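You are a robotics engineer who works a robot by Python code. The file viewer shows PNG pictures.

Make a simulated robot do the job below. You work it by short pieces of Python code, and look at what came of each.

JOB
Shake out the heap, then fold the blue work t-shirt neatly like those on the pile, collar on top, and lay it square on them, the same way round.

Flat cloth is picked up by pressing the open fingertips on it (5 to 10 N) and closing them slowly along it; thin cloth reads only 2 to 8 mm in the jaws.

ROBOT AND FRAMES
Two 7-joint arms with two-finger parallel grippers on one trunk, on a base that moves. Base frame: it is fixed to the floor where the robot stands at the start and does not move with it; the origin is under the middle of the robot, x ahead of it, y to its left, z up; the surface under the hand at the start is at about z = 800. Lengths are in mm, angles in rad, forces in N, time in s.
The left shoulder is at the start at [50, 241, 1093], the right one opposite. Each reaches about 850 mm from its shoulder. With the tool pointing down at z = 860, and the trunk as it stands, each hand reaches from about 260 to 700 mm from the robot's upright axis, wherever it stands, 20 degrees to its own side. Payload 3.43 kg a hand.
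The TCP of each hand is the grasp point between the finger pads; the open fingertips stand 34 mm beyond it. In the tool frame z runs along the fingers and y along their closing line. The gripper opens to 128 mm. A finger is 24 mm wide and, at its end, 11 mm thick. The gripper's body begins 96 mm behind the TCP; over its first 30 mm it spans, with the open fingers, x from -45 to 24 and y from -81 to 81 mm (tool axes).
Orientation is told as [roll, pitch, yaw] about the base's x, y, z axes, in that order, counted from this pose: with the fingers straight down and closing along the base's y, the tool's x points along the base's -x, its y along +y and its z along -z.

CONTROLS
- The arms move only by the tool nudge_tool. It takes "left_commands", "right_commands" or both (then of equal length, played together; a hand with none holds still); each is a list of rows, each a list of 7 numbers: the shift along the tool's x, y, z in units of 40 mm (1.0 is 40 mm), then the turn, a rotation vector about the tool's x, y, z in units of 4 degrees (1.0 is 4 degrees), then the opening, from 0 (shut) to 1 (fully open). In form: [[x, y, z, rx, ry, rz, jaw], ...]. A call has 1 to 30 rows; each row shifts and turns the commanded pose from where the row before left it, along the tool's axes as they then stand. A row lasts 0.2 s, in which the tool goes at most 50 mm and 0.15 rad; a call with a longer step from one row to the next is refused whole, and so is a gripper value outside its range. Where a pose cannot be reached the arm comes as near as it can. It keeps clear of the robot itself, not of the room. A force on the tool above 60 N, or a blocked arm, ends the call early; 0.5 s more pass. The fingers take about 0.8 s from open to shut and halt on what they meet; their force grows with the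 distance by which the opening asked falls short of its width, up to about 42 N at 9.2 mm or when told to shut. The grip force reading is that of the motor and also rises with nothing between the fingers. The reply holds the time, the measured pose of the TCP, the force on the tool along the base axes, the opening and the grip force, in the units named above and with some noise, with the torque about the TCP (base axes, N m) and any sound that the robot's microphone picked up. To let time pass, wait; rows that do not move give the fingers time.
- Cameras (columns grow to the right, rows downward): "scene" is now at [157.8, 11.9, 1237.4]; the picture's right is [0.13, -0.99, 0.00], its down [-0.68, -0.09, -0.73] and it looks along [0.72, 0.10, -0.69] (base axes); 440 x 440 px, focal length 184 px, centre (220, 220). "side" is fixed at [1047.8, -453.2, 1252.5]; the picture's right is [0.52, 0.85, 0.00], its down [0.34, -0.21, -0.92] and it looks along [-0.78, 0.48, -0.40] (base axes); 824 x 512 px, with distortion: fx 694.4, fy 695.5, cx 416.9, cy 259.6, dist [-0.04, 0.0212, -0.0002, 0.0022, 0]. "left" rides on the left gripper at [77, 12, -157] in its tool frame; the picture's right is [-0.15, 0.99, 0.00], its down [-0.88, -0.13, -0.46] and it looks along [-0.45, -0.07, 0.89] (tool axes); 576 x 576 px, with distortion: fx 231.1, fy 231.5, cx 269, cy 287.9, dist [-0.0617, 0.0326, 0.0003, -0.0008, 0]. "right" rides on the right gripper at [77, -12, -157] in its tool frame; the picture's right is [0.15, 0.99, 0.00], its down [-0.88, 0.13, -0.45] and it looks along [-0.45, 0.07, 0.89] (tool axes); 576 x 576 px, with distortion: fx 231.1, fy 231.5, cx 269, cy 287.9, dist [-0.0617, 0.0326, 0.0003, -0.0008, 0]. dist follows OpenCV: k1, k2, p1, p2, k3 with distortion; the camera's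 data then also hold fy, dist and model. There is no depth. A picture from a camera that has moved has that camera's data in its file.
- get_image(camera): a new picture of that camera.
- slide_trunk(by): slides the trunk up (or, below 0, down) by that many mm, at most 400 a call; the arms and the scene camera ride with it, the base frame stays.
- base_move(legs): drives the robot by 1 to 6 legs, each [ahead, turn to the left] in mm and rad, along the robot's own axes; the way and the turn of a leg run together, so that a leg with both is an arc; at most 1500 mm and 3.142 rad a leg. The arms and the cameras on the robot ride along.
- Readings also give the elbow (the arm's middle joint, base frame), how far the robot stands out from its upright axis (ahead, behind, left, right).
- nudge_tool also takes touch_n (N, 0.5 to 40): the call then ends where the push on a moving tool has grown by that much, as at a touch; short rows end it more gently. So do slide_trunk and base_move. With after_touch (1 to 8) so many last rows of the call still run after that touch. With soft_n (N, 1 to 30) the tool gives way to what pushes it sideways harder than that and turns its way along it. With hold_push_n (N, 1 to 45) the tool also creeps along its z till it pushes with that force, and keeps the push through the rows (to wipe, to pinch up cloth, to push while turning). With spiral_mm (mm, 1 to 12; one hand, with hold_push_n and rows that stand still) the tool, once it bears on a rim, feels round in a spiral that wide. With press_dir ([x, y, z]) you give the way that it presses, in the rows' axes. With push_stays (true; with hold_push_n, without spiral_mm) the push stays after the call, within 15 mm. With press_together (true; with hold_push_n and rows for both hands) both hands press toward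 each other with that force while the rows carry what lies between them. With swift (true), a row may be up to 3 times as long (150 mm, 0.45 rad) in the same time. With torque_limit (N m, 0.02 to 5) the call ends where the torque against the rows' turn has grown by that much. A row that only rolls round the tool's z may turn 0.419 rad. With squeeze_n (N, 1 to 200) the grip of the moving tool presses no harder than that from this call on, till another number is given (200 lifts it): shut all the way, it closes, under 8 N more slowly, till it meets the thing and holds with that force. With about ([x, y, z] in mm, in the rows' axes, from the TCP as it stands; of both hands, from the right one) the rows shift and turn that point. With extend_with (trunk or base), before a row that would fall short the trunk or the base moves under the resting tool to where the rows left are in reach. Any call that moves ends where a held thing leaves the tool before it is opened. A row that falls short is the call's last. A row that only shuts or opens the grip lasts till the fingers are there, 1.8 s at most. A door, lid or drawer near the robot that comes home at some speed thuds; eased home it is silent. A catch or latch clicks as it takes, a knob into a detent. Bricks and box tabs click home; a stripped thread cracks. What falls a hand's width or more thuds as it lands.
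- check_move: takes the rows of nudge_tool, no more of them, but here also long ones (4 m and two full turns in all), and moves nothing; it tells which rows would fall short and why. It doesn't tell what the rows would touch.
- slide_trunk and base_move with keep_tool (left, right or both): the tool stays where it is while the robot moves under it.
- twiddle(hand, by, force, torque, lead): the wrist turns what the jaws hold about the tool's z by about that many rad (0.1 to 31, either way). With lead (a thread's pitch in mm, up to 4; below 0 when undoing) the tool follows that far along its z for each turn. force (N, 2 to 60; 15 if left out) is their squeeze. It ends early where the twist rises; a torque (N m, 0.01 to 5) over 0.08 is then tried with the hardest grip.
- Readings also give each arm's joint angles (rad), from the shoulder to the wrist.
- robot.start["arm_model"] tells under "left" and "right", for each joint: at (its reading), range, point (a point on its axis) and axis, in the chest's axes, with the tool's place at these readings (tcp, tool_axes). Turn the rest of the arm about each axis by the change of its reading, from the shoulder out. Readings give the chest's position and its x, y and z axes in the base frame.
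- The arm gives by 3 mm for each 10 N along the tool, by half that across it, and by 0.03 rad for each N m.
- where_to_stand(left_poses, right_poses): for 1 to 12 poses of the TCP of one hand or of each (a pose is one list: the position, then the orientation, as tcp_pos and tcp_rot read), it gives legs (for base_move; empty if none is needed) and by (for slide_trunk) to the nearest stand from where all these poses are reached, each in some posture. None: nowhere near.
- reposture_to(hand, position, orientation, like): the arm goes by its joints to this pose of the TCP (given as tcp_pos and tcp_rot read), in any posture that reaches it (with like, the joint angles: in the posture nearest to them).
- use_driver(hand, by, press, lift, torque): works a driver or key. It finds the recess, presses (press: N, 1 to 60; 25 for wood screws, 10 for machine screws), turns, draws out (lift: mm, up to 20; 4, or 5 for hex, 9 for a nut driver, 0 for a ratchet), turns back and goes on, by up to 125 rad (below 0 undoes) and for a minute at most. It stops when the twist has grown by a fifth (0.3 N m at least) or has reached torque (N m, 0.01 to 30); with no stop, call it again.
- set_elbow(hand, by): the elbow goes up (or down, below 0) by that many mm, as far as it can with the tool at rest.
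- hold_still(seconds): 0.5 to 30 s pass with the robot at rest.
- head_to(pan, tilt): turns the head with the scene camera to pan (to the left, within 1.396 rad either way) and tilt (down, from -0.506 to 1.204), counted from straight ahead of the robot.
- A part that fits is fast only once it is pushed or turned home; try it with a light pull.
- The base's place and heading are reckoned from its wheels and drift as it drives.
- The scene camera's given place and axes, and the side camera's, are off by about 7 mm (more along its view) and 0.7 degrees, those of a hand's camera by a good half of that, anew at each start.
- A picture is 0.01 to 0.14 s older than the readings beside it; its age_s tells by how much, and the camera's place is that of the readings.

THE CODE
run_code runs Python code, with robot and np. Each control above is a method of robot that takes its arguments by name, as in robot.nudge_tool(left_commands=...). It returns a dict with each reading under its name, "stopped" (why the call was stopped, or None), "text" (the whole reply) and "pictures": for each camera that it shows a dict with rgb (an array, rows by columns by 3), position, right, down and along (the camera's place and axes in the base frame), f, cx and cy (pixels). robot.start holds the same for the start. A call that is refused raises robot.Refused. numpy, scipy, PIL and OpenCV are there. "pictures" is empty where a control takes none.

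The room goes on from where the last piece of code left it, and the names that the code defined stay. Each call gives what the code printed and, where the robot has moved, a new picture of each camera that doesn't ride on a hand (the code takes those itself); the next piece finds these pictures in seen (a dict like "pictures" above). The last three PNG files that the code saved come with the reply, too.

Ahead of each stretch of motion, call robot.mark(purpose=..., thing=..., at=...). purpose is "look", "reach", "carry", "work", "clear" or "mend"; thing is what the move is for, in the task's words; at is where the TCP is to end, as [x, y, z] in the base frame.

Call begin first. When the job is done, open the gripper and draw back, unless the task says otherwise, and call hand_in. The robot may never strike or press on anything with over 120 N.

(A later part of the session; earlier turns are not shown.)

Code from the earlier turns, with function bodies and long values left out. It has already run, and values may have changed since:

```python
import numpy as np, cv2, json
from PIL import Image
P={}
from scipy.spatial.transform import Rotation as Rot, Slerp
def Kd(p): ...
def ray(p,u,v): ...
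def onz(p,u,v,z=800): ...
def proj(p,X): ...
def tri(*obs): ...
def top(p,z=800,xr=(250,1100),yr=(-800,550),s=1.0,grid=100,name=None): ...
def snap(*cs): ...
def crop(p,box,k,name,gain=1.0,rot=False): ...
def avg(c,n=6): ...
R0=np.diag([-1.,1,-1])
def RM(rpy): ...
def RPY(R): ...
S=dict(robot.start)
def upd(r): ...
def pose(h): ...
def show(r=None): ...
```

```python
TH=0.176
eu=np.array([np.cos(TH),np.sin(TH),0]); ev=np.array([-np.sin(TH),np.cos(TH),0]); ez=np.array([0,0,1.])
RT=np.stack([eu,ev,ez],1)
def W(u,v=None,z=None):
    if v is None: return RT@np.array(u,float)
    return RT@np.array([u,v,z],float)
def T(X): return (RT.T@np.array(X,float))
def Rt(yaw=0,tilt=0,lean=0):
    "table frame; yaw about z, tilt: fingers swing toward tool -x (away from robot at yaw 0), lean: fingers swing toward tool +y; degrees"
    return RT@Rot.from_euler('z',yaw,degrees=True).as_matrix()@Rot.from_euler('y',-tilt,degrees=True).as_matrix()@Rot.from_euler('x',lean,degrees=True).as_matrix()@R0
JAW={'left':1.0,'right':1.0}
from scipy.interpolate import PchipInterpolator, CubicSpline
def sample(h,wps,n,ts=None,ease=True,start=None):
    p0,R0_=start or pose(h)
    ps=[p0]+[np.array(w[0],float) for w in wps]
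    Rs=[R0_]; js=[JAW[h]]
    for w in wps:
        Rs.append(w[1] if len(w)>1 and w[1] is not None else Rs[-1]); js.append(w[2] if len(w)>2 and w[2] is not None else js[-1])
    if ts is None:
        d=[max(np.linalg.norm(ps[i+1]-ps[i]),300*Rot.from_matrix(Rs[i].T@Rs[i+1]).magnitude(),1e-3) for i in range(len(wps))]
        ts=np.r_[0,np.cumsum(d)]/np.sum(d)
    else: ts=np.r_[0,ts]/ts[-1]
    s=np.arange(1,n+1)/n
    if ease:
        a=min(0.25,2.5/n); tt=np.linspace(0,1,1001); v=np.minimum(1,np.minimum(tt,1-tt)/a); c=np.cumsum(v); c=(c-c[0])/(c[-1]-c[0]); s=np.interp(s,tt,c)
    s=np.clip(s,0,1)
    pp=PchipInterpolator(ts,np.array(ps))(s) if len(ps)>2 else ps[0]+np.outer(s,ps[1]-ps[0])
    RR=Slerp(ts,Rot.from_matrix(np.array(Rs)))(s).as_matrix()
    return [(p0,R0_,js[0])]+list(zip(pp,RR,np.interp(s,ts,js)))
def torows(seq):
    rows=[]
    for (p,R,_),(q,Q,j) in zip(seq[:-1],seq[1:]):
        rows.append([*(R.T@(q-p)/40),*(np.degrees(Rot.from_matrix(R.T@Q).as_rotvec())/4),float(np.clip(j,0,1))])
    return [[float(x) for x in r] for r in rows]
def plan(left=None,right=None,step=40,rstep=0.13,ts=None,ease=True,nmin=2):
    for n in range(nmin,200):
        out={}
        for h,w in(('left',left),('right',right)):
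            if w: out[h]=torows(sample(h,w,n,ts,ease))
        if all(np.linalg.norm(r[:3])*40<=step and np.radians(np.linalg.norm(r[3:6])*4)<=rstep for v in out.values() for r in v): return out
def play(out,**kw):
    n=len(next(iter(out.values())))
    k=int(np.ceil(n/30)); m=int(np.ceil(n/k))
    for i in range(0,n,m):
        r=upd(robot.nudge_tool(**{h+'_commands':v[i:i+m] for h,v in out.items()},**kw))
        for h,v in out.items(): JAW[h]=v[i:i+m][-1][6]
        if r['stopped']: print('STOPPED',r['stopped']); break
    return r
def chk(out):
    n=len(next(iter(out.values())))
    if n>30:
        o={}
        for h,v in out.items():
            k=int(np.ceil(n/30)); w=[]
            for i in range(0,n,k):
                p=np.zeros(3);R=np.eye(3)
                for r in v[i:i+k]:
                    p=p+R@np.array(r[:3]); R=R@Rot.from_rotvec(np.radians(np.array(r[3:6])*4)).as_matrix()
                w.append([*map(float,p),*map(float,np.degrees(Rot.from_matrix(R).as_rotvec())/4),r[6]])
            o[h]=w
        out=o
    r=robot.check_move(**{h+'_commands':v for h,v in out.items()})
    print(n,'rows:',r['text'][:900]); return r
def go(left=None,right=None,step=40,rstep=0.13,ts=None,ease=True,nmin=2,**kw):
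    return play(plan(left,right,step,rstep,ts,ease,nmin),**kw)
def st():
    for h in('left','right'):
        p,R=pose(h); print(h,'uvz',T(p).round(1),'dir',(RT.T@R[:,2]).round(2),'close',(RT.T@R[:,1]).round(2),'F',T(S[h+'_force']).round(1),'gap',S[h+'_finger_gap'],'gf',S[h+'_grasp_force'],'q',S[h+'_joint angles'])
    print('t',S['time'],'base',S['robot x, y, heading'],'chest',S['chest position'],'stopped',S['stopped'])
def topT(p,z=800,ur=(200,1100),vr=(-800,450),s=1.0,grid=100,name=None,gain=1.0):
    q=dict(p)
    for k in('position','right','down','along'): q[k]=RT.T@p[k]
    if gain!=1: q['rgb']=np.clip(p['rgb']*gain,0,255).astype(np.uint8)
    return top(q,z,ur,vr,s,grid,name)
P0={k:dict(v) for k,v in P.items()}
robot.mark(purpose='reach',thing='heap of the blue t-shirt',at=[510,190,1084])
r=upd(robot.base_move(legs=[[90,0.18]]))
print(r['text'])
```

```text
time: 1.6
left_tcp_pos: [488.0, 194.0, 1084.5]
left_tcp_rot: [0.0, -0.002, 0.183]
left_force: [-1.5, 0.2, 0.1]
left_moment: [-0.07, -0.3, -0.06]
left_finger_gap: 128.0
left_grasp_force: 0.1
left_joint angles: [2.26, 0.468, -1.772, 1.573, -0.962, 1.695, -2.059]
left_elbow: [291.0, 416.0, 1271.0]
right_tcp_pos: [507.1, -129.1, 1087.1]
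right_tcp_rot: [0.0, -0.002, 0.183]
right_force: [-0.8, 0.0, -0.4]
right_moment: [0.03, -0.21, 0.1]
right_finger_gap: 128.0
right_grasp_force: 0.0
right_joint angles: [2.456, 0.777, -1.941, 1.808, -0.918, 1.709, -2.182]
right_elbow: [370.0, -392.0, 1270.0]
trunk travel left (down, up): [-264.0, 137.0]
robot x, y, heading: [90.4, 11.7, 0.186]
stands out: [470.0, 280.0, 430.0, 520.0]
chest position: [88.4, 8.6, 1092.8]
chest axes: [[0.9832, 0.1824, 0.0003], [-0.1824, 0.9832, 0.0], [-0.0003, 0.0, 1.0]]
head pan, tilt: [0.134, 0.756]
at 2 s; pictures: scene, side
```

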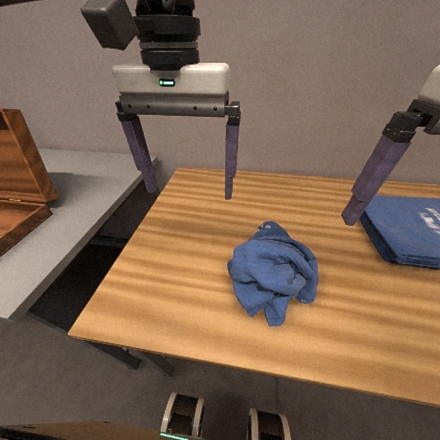

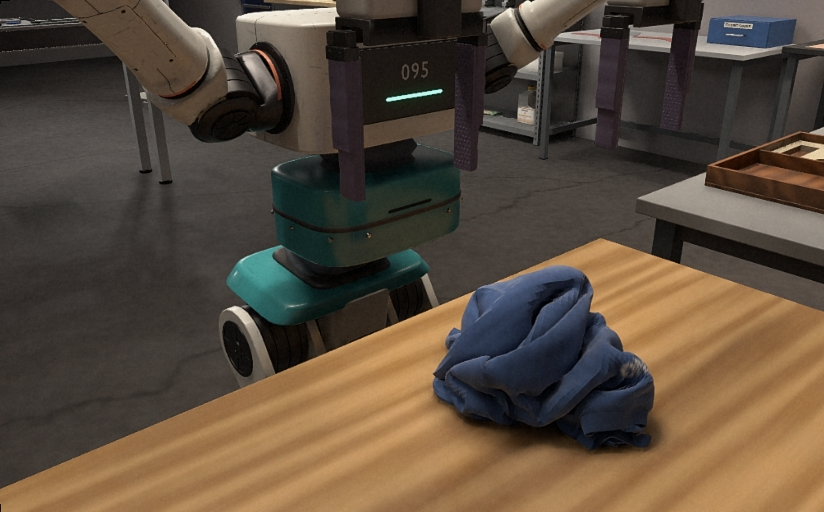

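```python
for c in ['scene','side','left','right']: avg(c,4)
a=topT(P['left'],ur=(300,800),vr=(-300,200),s=1.5,grid=50)
b=topT(P['right'],ur=(300,800),vr=(-300,200),s=1.5,grid=50)
Image.fromarray(np.hstack([a,b])).save('a.png')
topT(P['scene'],name='b.png')
print(T([672,15,815]),T([426,42,800]),T([403,-9,800]),T([408,35,800]))
```

```text
[ 664.24529428 -102.89406701  815.        ] [426.7730224  -33.23834155 800.        ] [395.1985962  -79.42335654 800.        ] [407.82543807 -36.97853514 800.        ]
at 2 s; pictures: a.png, b.png
```

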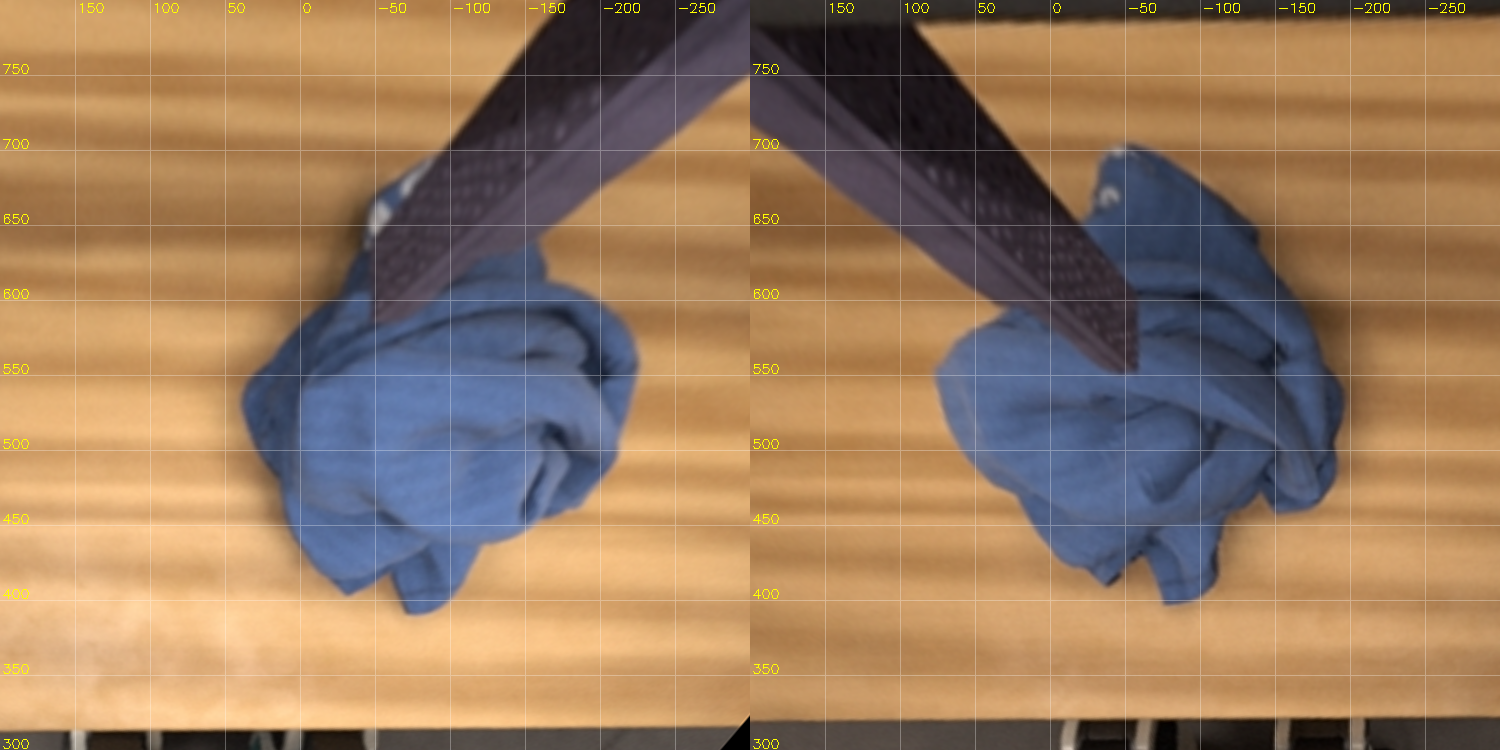

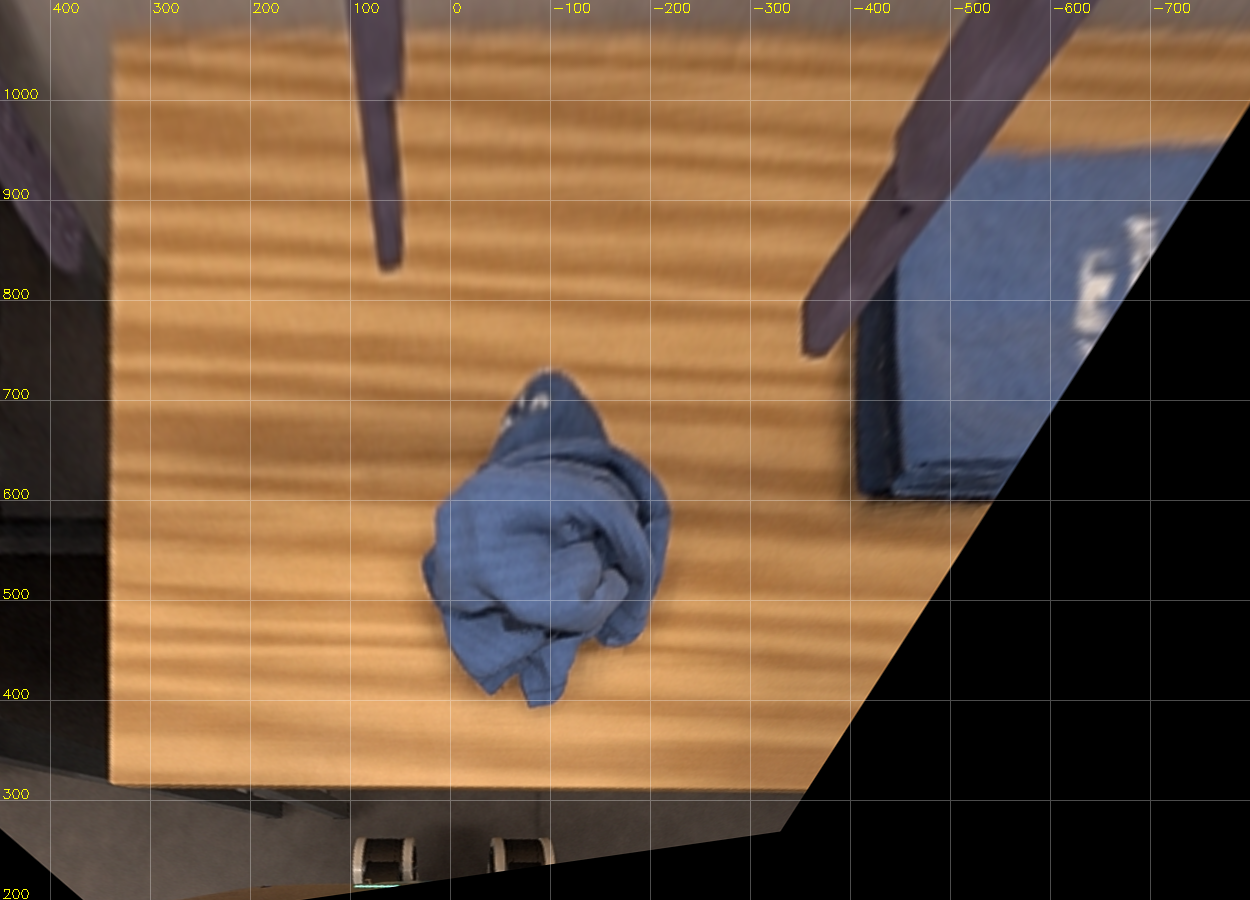

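```python
L=[(W(425,-20,1000),Rt(0),0.6),(W(420,-33,915),Rt(0),0.45)]
Rr=[(W(650,-120,1030),Rt(-30),0.9),(W(668,-100,935),Rt(-38),0.8)]
o=plan(L,Rr); r=chk(o)
```

```text
12 rows: every row is in reach
at 2 s; pictures: scene, side
```

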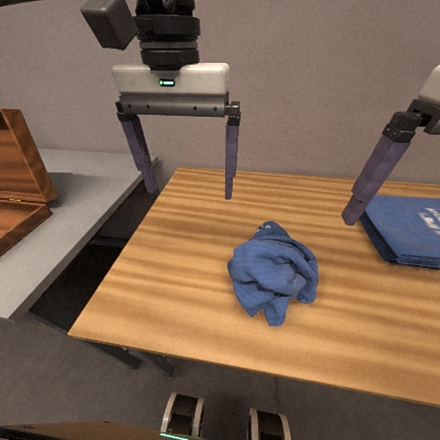

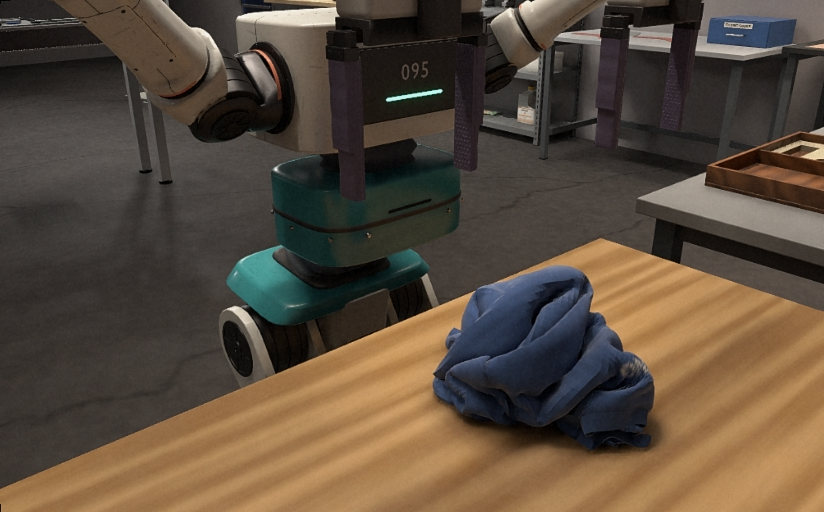

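```python
robot.mark(purpose='reach',thing='two hemmed ends of the t-shirt heap',at=W(420,-33,836).tolist())
play(o); st()
for c in ['scene','side','left','right']: avg(c,3)
crop(P['left'],(120,100,440,380),3.5,'a.png',1.2)
crop(P['right'],(110,100,430,380),3.5,'b.png',1.4)
```

```text
left uvz [420.6 -33.2 915.2] dir [-0.  0. -1.] close [-0.  1.  0.] F [-1.2  1.3  1.3] gap 59.1 gf 0.1 q [2.112, 0.106, -1.88, 1.869, -1.094, 1.215, -1.557]
right uvz [668.6 -99.8 935. ] dir [-0. -0. -1.] close [ 0.62  0.79 -0.  ] F [-0.2 -0.9  0.4] gap 103.0 gf 0.1 q [1.972, 0.159, -2.114, 1.002, -0.976, 1.426, -1.784]
t 4.4 base [90.8, 11.7, 0.186] chest [88.9, 8.7, 1092.9] stopped None
at 4 s; pictures: scene, side, a.png, b.png
```

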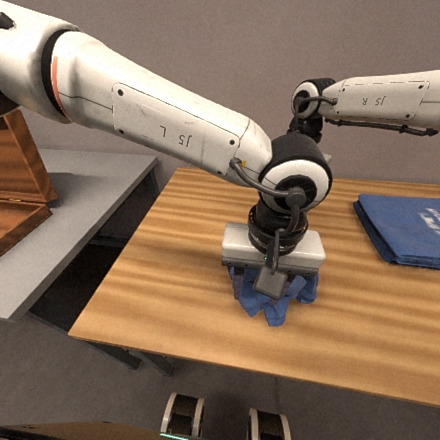

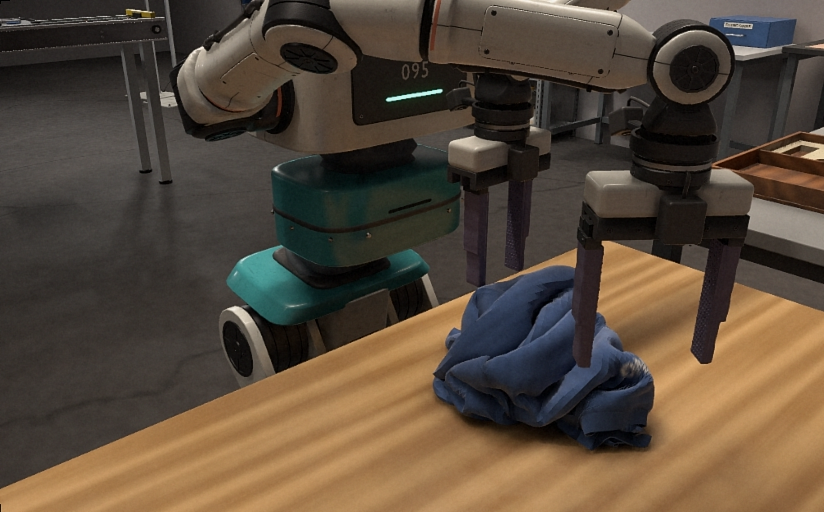

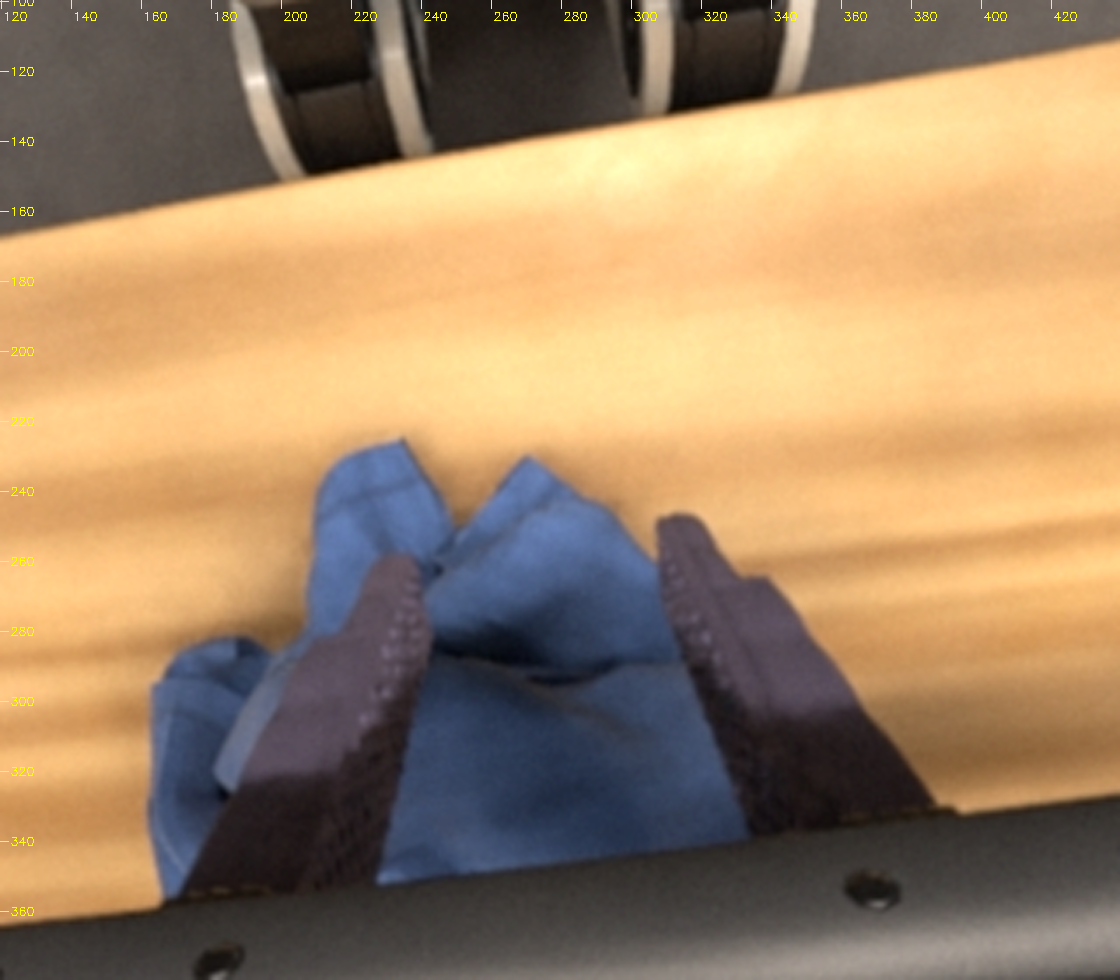

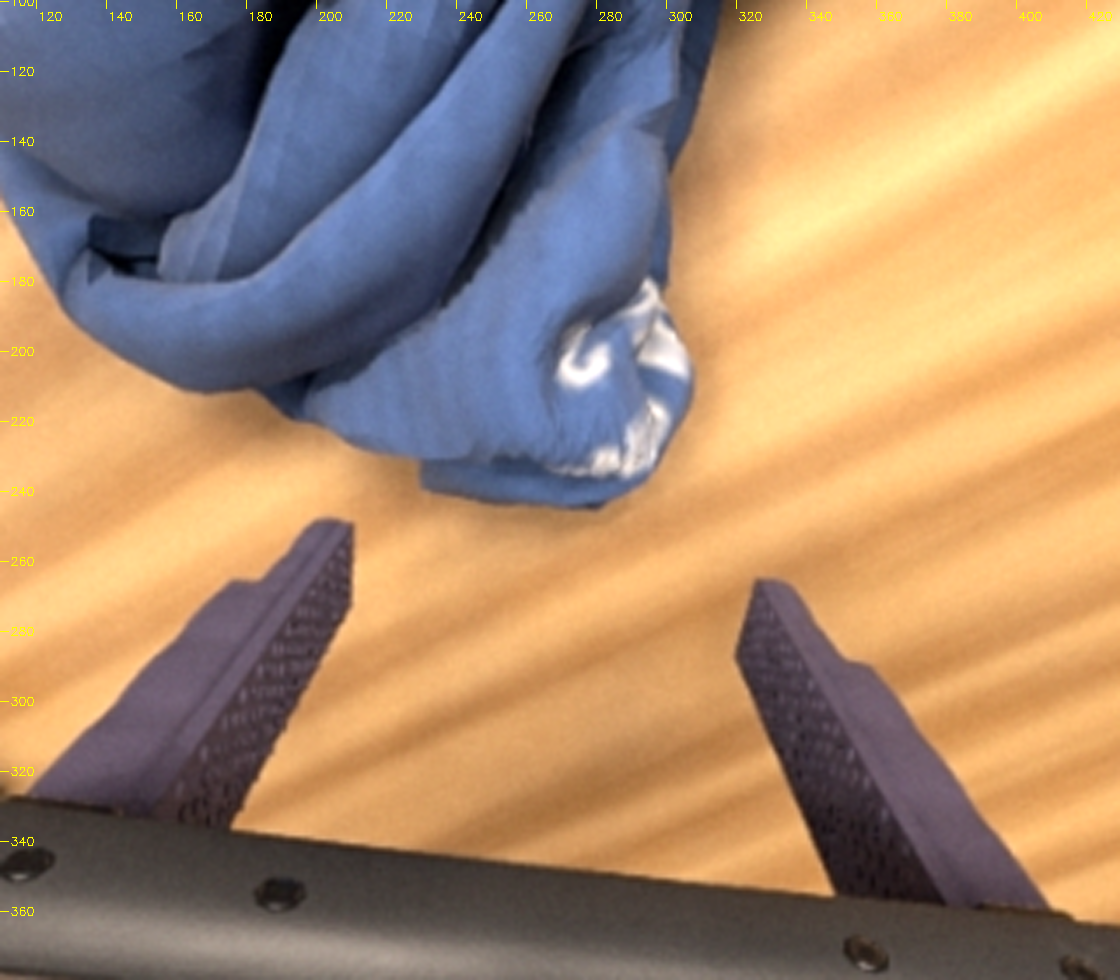

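```python
def tips(p,R,gap):
    out=[]
    for s in(-1,1):
        out.append(np.array([p+R@np.array([x,s*y,34]) for x,y in((-12,gap/2),(12,gap/2),(12,gap/2+11),(-12,gap/2+11))]))
    return out
def draw(p,polys,col=(255,0,0)):
    q=dict(p); im=p['rgb'].copy()
    for a in polys: cv2.polylines(im,[(proj(p,a)*16).round().astype(np.int32)],True,col,1,cv2.LINE_AA,4)
    q['rgb']=im; return q
print(T(tri((P['side'],584,412),(P['right'],230,238))[0]),tri((P['side'],584,412),(P['right'],230,238))[1])
print(T(onz(P['left'],270,230,803)),T(onz(P['left'],234.5,225,803)),T(onz(P['left'],249,250,803)))
tl=tips(W(425,-30,834),Rt(0),59); tr=tips(W(660,-99,834),Rt(-38),103)
crop(draw(P['left'],tl),(180,190,340,320),6,'a.png',1.2)
crop(draw(P['right'],tr),(170,150,350,290),6,'b.png',1.4)
crop(draw(P['side'],tr+tips(*pose('right'),103)),(520,320,740,490),5,'c.png',1.4)
```

```text
[ 636.1617415  -131.40178597  841.25623413] [0.1844973678039192, 0.1844973678040277]
[405.08072082 -28.37775854 803.        ] [393.45747834 -68.08862005 803.        ] [425.36855635 -56.89033749 803.        ]
at 4 s; pictures: a.png, b.png, c.png
```

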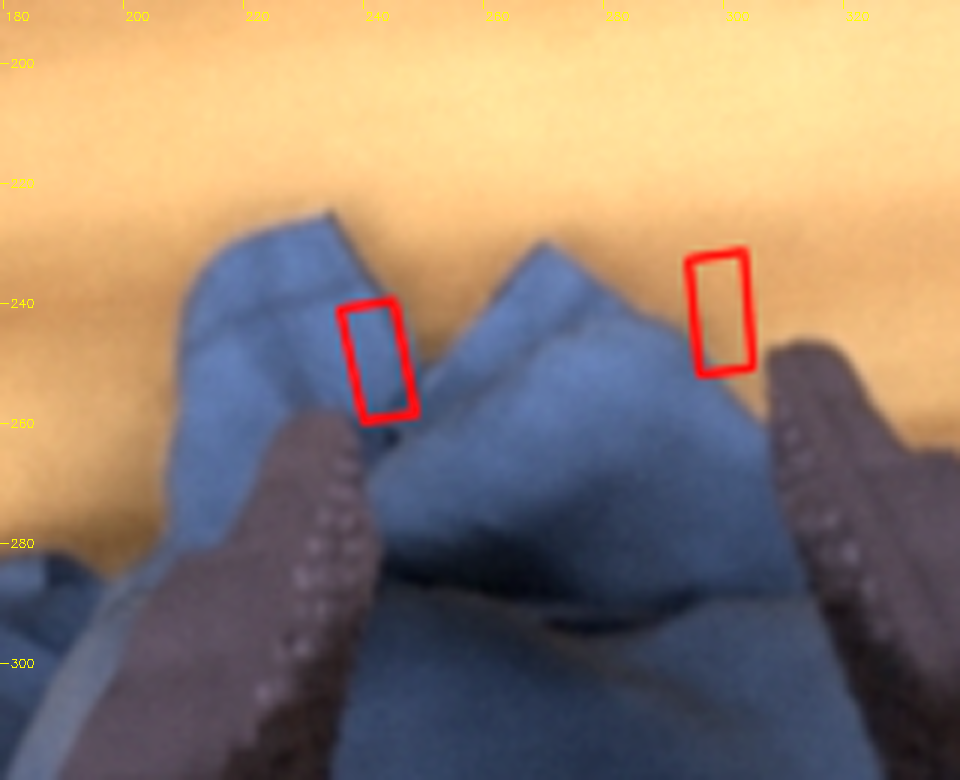

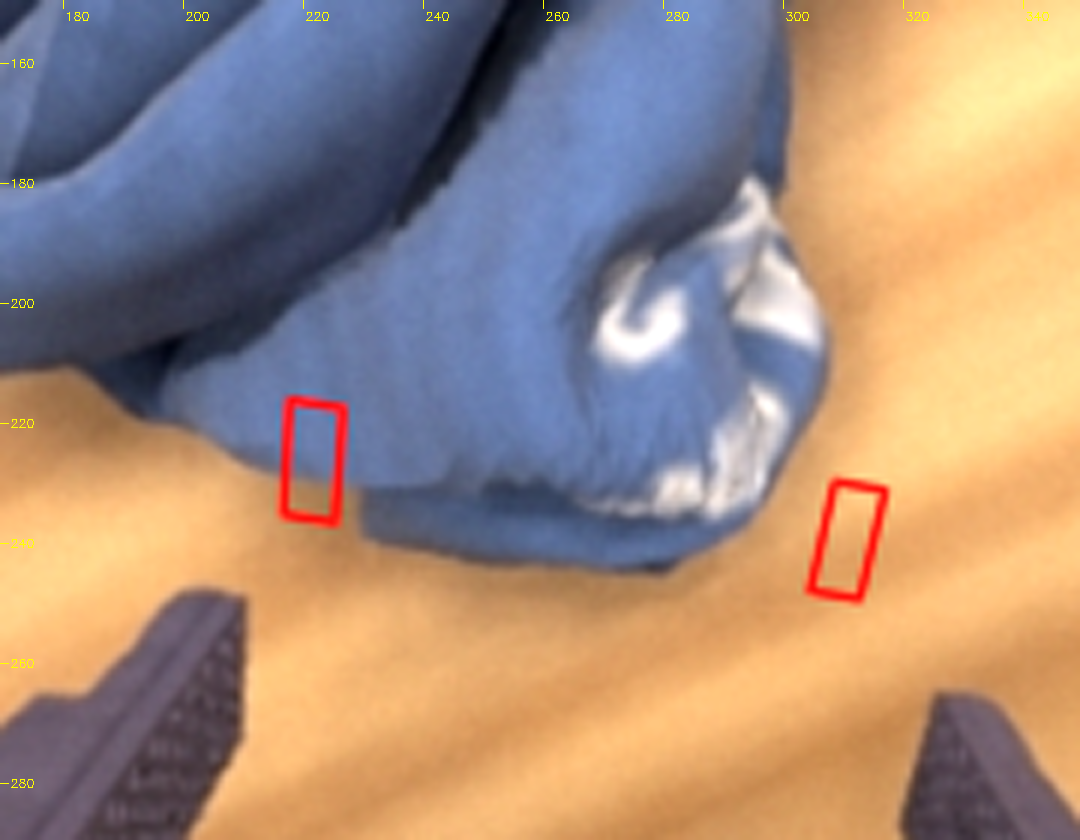

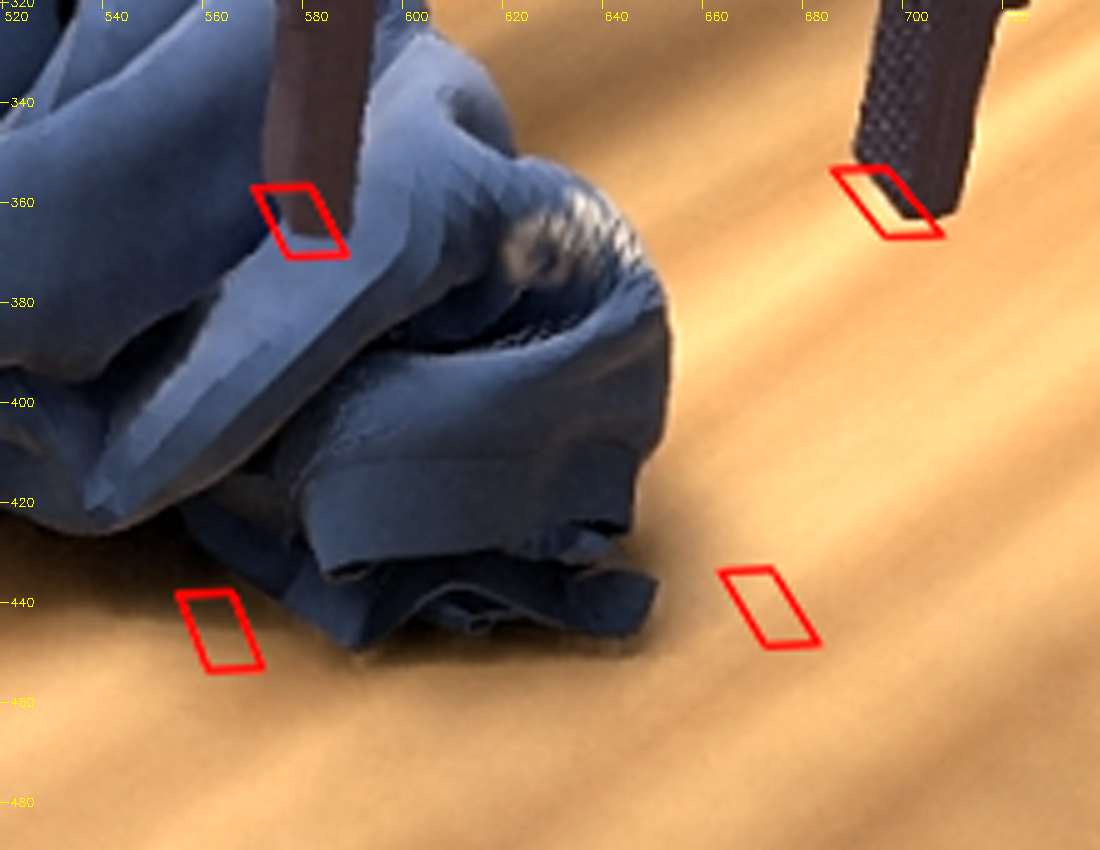

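```python
go([(W(421,-22,840),Rt(0),0.43)],[(W(662,-98,840),Rt(-38),0.8)],step=30)
st()
def still(n,**j): return {h:[[0,0,0,0,0,0,float(x)] for x in (v if np.ndim(v) else [v]*n)] for h,v in j.items()}
r=play(still(3,left=0.43,right=0.8),hold_push_n=5); st(); print(r['text'][:300])
```

```text
left uvz [420.7 -23.4 841.5] dir [-0. -0. -1.] close [ 0.  1. -0.] F [-1.6  0.2  5.5] gap 56.1 gf 0.2 q [2.009, 0.084, -2.016, 1.92, -1.253, 1.063, -1.501]
right uvz [661.4 -97.9 839.2] dir [ 0. -0. -1.] close [0.62 0.79 0.  ] F [-1.3  0.   0.3] gap 103.0 gf 0.1 q [1.838, 0.176, -2.159, 1.098, -1.07, 1.239, -1.714]
t 5.9 base [90.8, 11.7, 0.186] chest [88.7, 8.6, 1092.4] stopped None
left uvz [420.6 -23.1 841.5] dir [ 0.   -0.01 -1.  ] close [ 0.01  1.   -0.01] F [-1.2  0.5  4.9] gap 56.1 gf 0.5 q [2.009, 0.087, -2.016, 1.925, -1.258, 1.058, -1.497]
right uvz [661.2 -97.6 835.6] dir [ 0. -0. -1.] close [0.62 0.79 0.  ] F [0.3 0.4 5.3] gap 103.0 gf 0.0 q [1.831, 0.175, -2.159, 1.096, -1.073, 1.234, -1.712]
t 6.8 base [90.8, 11.7, 0.186] chest [88.6, 8.7, 1092.4] stopped None
time: 6.8
left_tcp_pos: [418.1, 50.9, 841.5]
left_tcp_rot: [-0.01, -0.002, 0.171]
left_force: [-1.3, 0.3, 4.9]
left_mean force: [-1.26, 0.34, 5.03]
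left_moment: [-0.36, -0.32, 0.0]
left_finger_gap: 56.1
left_grasp_force: 0.5
left_joint angles: [2.009, 0.087, -2.016, 1.925, -1.258, 1.058, -1.497]
lef
at 7 s; pictures: scene, side
```

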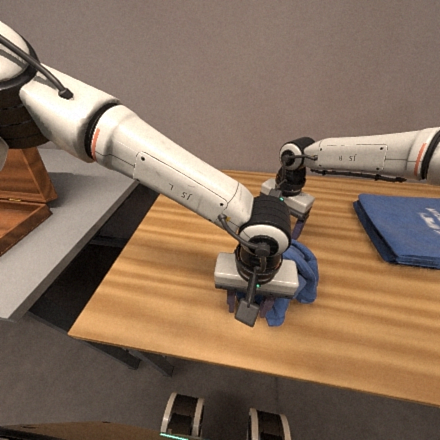

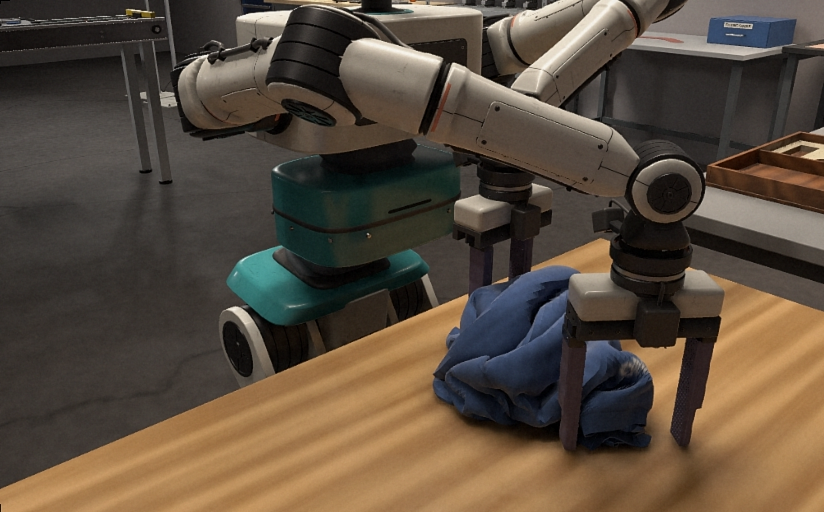

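```python
avg('left',2); crop(P['left'],(180,190,380,360),4,'a.png',1.3)
r=play({'left':[[0,0,0,0,0,0,j] for j in (0.36,0.29,0.22,0.15,0.08,0.0,0,0)],'right':[[0,0,0,0,0,0,j] for j in (0.66,0.52,0.38,0.24,0.1,0.0,0,0)]},hold_push_n=5); st()
avg('left',2); crop(P['left'],(180,190,380,360),4,'b.png',1.3)
avg('right',2); crop(P['right'],(170,190,370,360),4,'c.png',1.3)
```

```text
left uvz [420.2 -22.5 838.5] dir [ 0.01 -0.   -1.  ] close [ 0.01  1.   -0.  ] F [-1.6 -0.   4.6] gap 7.3 gf 25.7 q [2.005, 0.079, -2.021, 1.923, -1.265, 1.061, -1.492]
right uvz [661.8 -97.6 835.5] dir [ 0. -0. -1.] close [ 0.62  0.79 -0.  ] F [0.  0.2 5.2] gap 8.6 gf 25.3 q [1.826, 0.171, -2.155, 1.084, -1.073, 1.243, -1.717]
t 12.4 base [90.8, 11.7, 0.186] chest [88.4, 8.5, 1092.3] stopped None
at 12 s; pictures: scene, side, a.png, b.png, c.png
```

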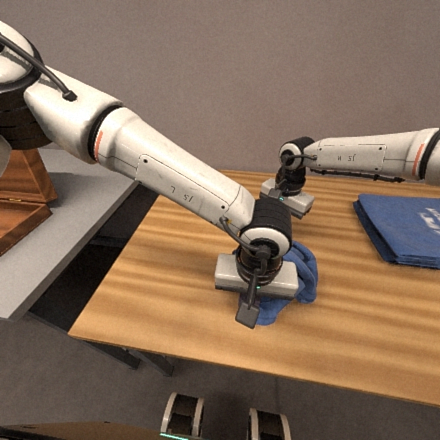

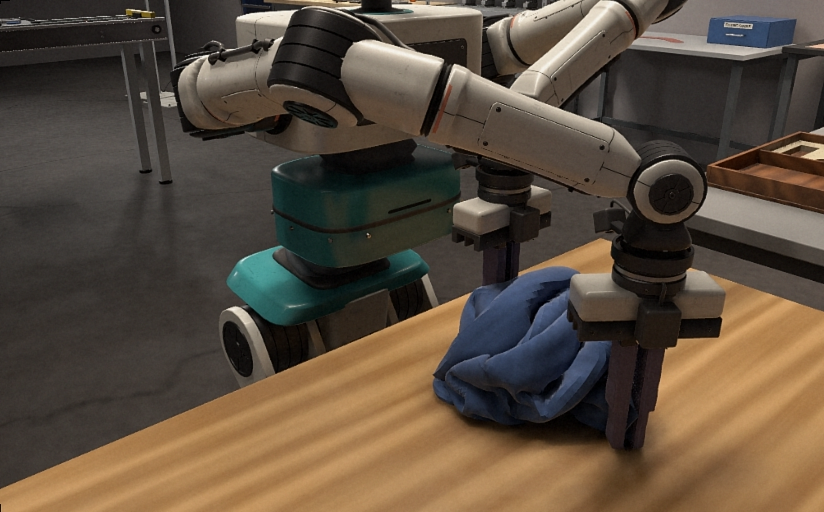

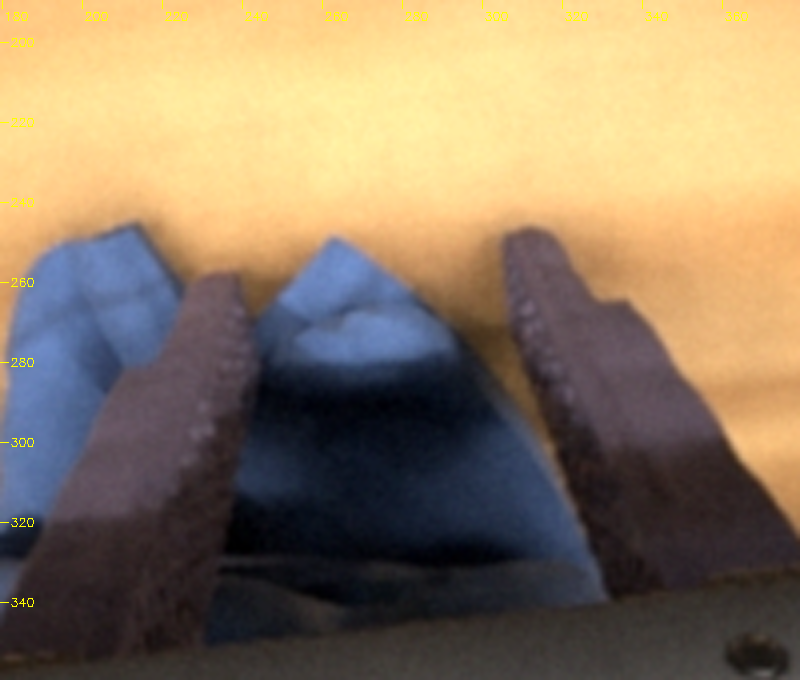

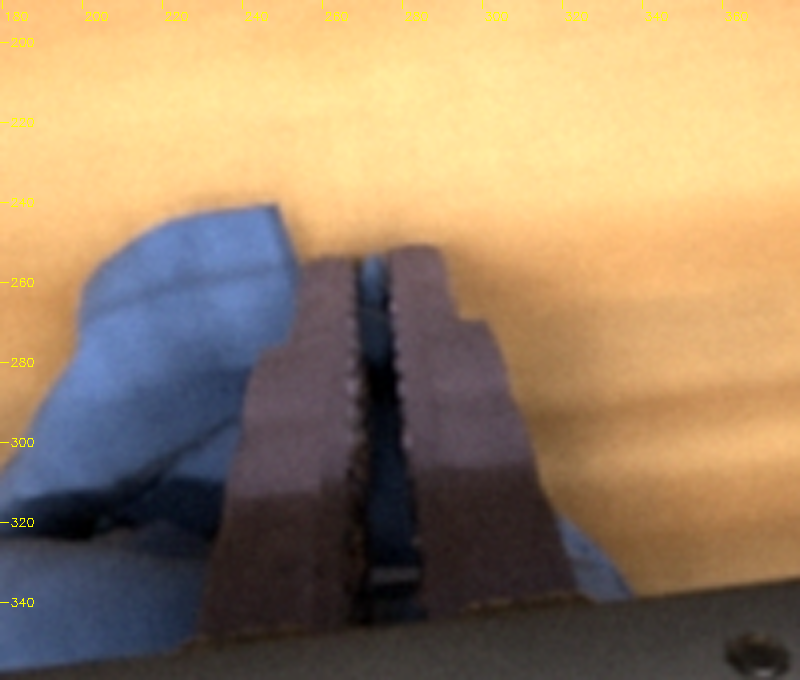

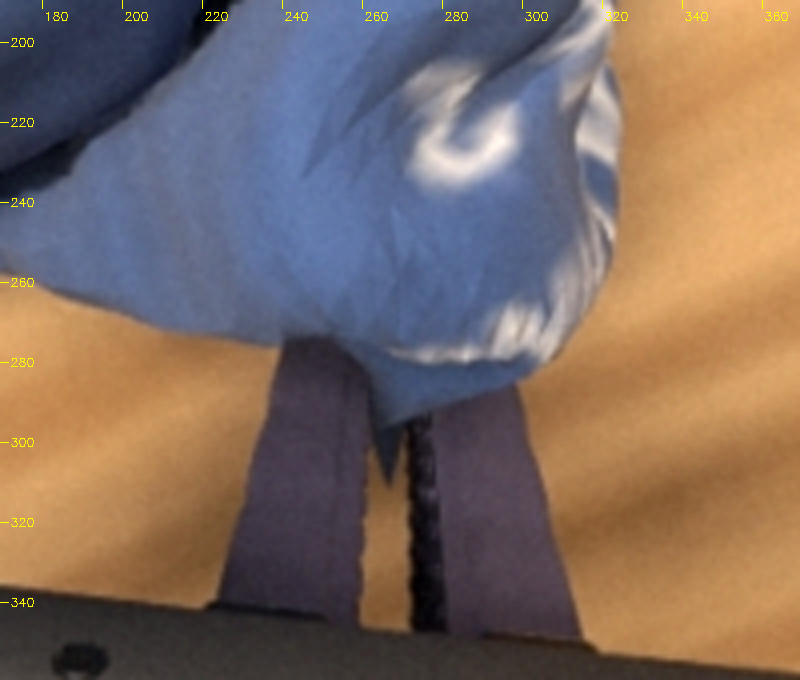

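```python
robot.mark(purpose='work',thing='shake out the heap',at=W(580,110,1480).tolist())
upd(robot.slide_trunk(by=135)); st()
L=[(W(480,50,1200),Rt(0,25)),(W(580,110,1480),Rt(0,65))]
Rr=[(W(630,-160,1200),Rt(-15,25)),(W(580,-210,1480),Rt(0,65))]
o=plan(L,Rr); r=robot.check_move(**{h+'_commands':v for h,v in o.items()}); print(r['text'])
if 'every row' in r['text']:
    play(o); upd(robot.head_to(pan=-0.1,tilt=0.35)); st()
```

```text
left uvz [421.  -21.8 970.7] dir [ 0. -0. -1.] close [ 0.01  1.   -0.  ] F [-0.8  0.6 -2.4] gap 7.3 gf 25.4 q [1.997, 0.082, -2.026, 1.923, -1.274, 1.056, -1.492]
right uvz [661.6 -97.4 966.8] dir [-0. -0. -1.] close [ 0.62  0.79 -0.  ] F [-1.3 -0.3 -1. ] gap 8.6 gf 25.7 q [1.819, 0.171, -2.155, 1.089, -1.08, 1.236, -1.712]
t 14.6 base [90.8, 11.7, 0.186] chest [89.2, 8.6, 1228.6] stopped None
every row is in reach
left uvz [ 579.5  107.1 1481.2] dir [ 0.91 -0.01 -0.42] close [0.01 1.   0.01] F [ -1.5 -11.8  -0.7] gap 7.9 gf 27.2 q [2.684, 0.517, -1.723, 1.674, -1.602, 1.4, -1.997]
right uvz [ 577.4 -211.  1481.4] dir [ 0.91  0.01 -0.41] close [-0.    1.    0.02] F [2.7 8.1 0.9] gap 8.2 gf 41.9 q [2.658, 0.789, -1.674, 1.775, -1.639, 1.433, -2.129]
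t 20.2 base [90.8, 11.7, 0.186] chest [89.1, 8.7, 1228.1] stopped None
at 20 s; pictures: scene, side
```

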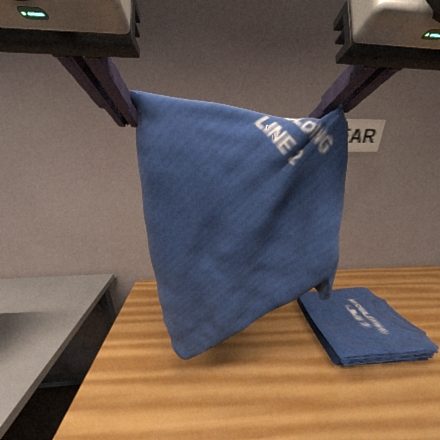

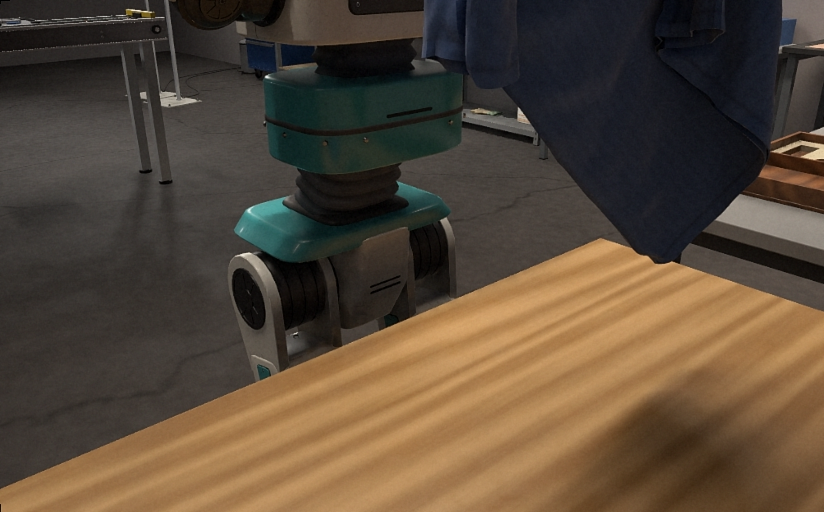

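```python
for c in ['scene','side','left','right']: avg(c,5)
crop(P['scene'],(100,60,440,380),3.6,'a.png',1.5)
crop(P['side'],(400,0,824,290),3,'b.png',2.6)
Image.fromarray(cv2.resize(np.clip(np.hstack([P['left']['rgb'][::-1,::-1],P['right']['rgb'][::-1,::-1]])*1.4,0,255).astype(np.uint8),None,fx=1.5,fy=1.5,interpolation=cv2.INTER_CUBIC)).save('c.png')
```

```text
at 21 s; pictures: a.png, b.png, c.png
```

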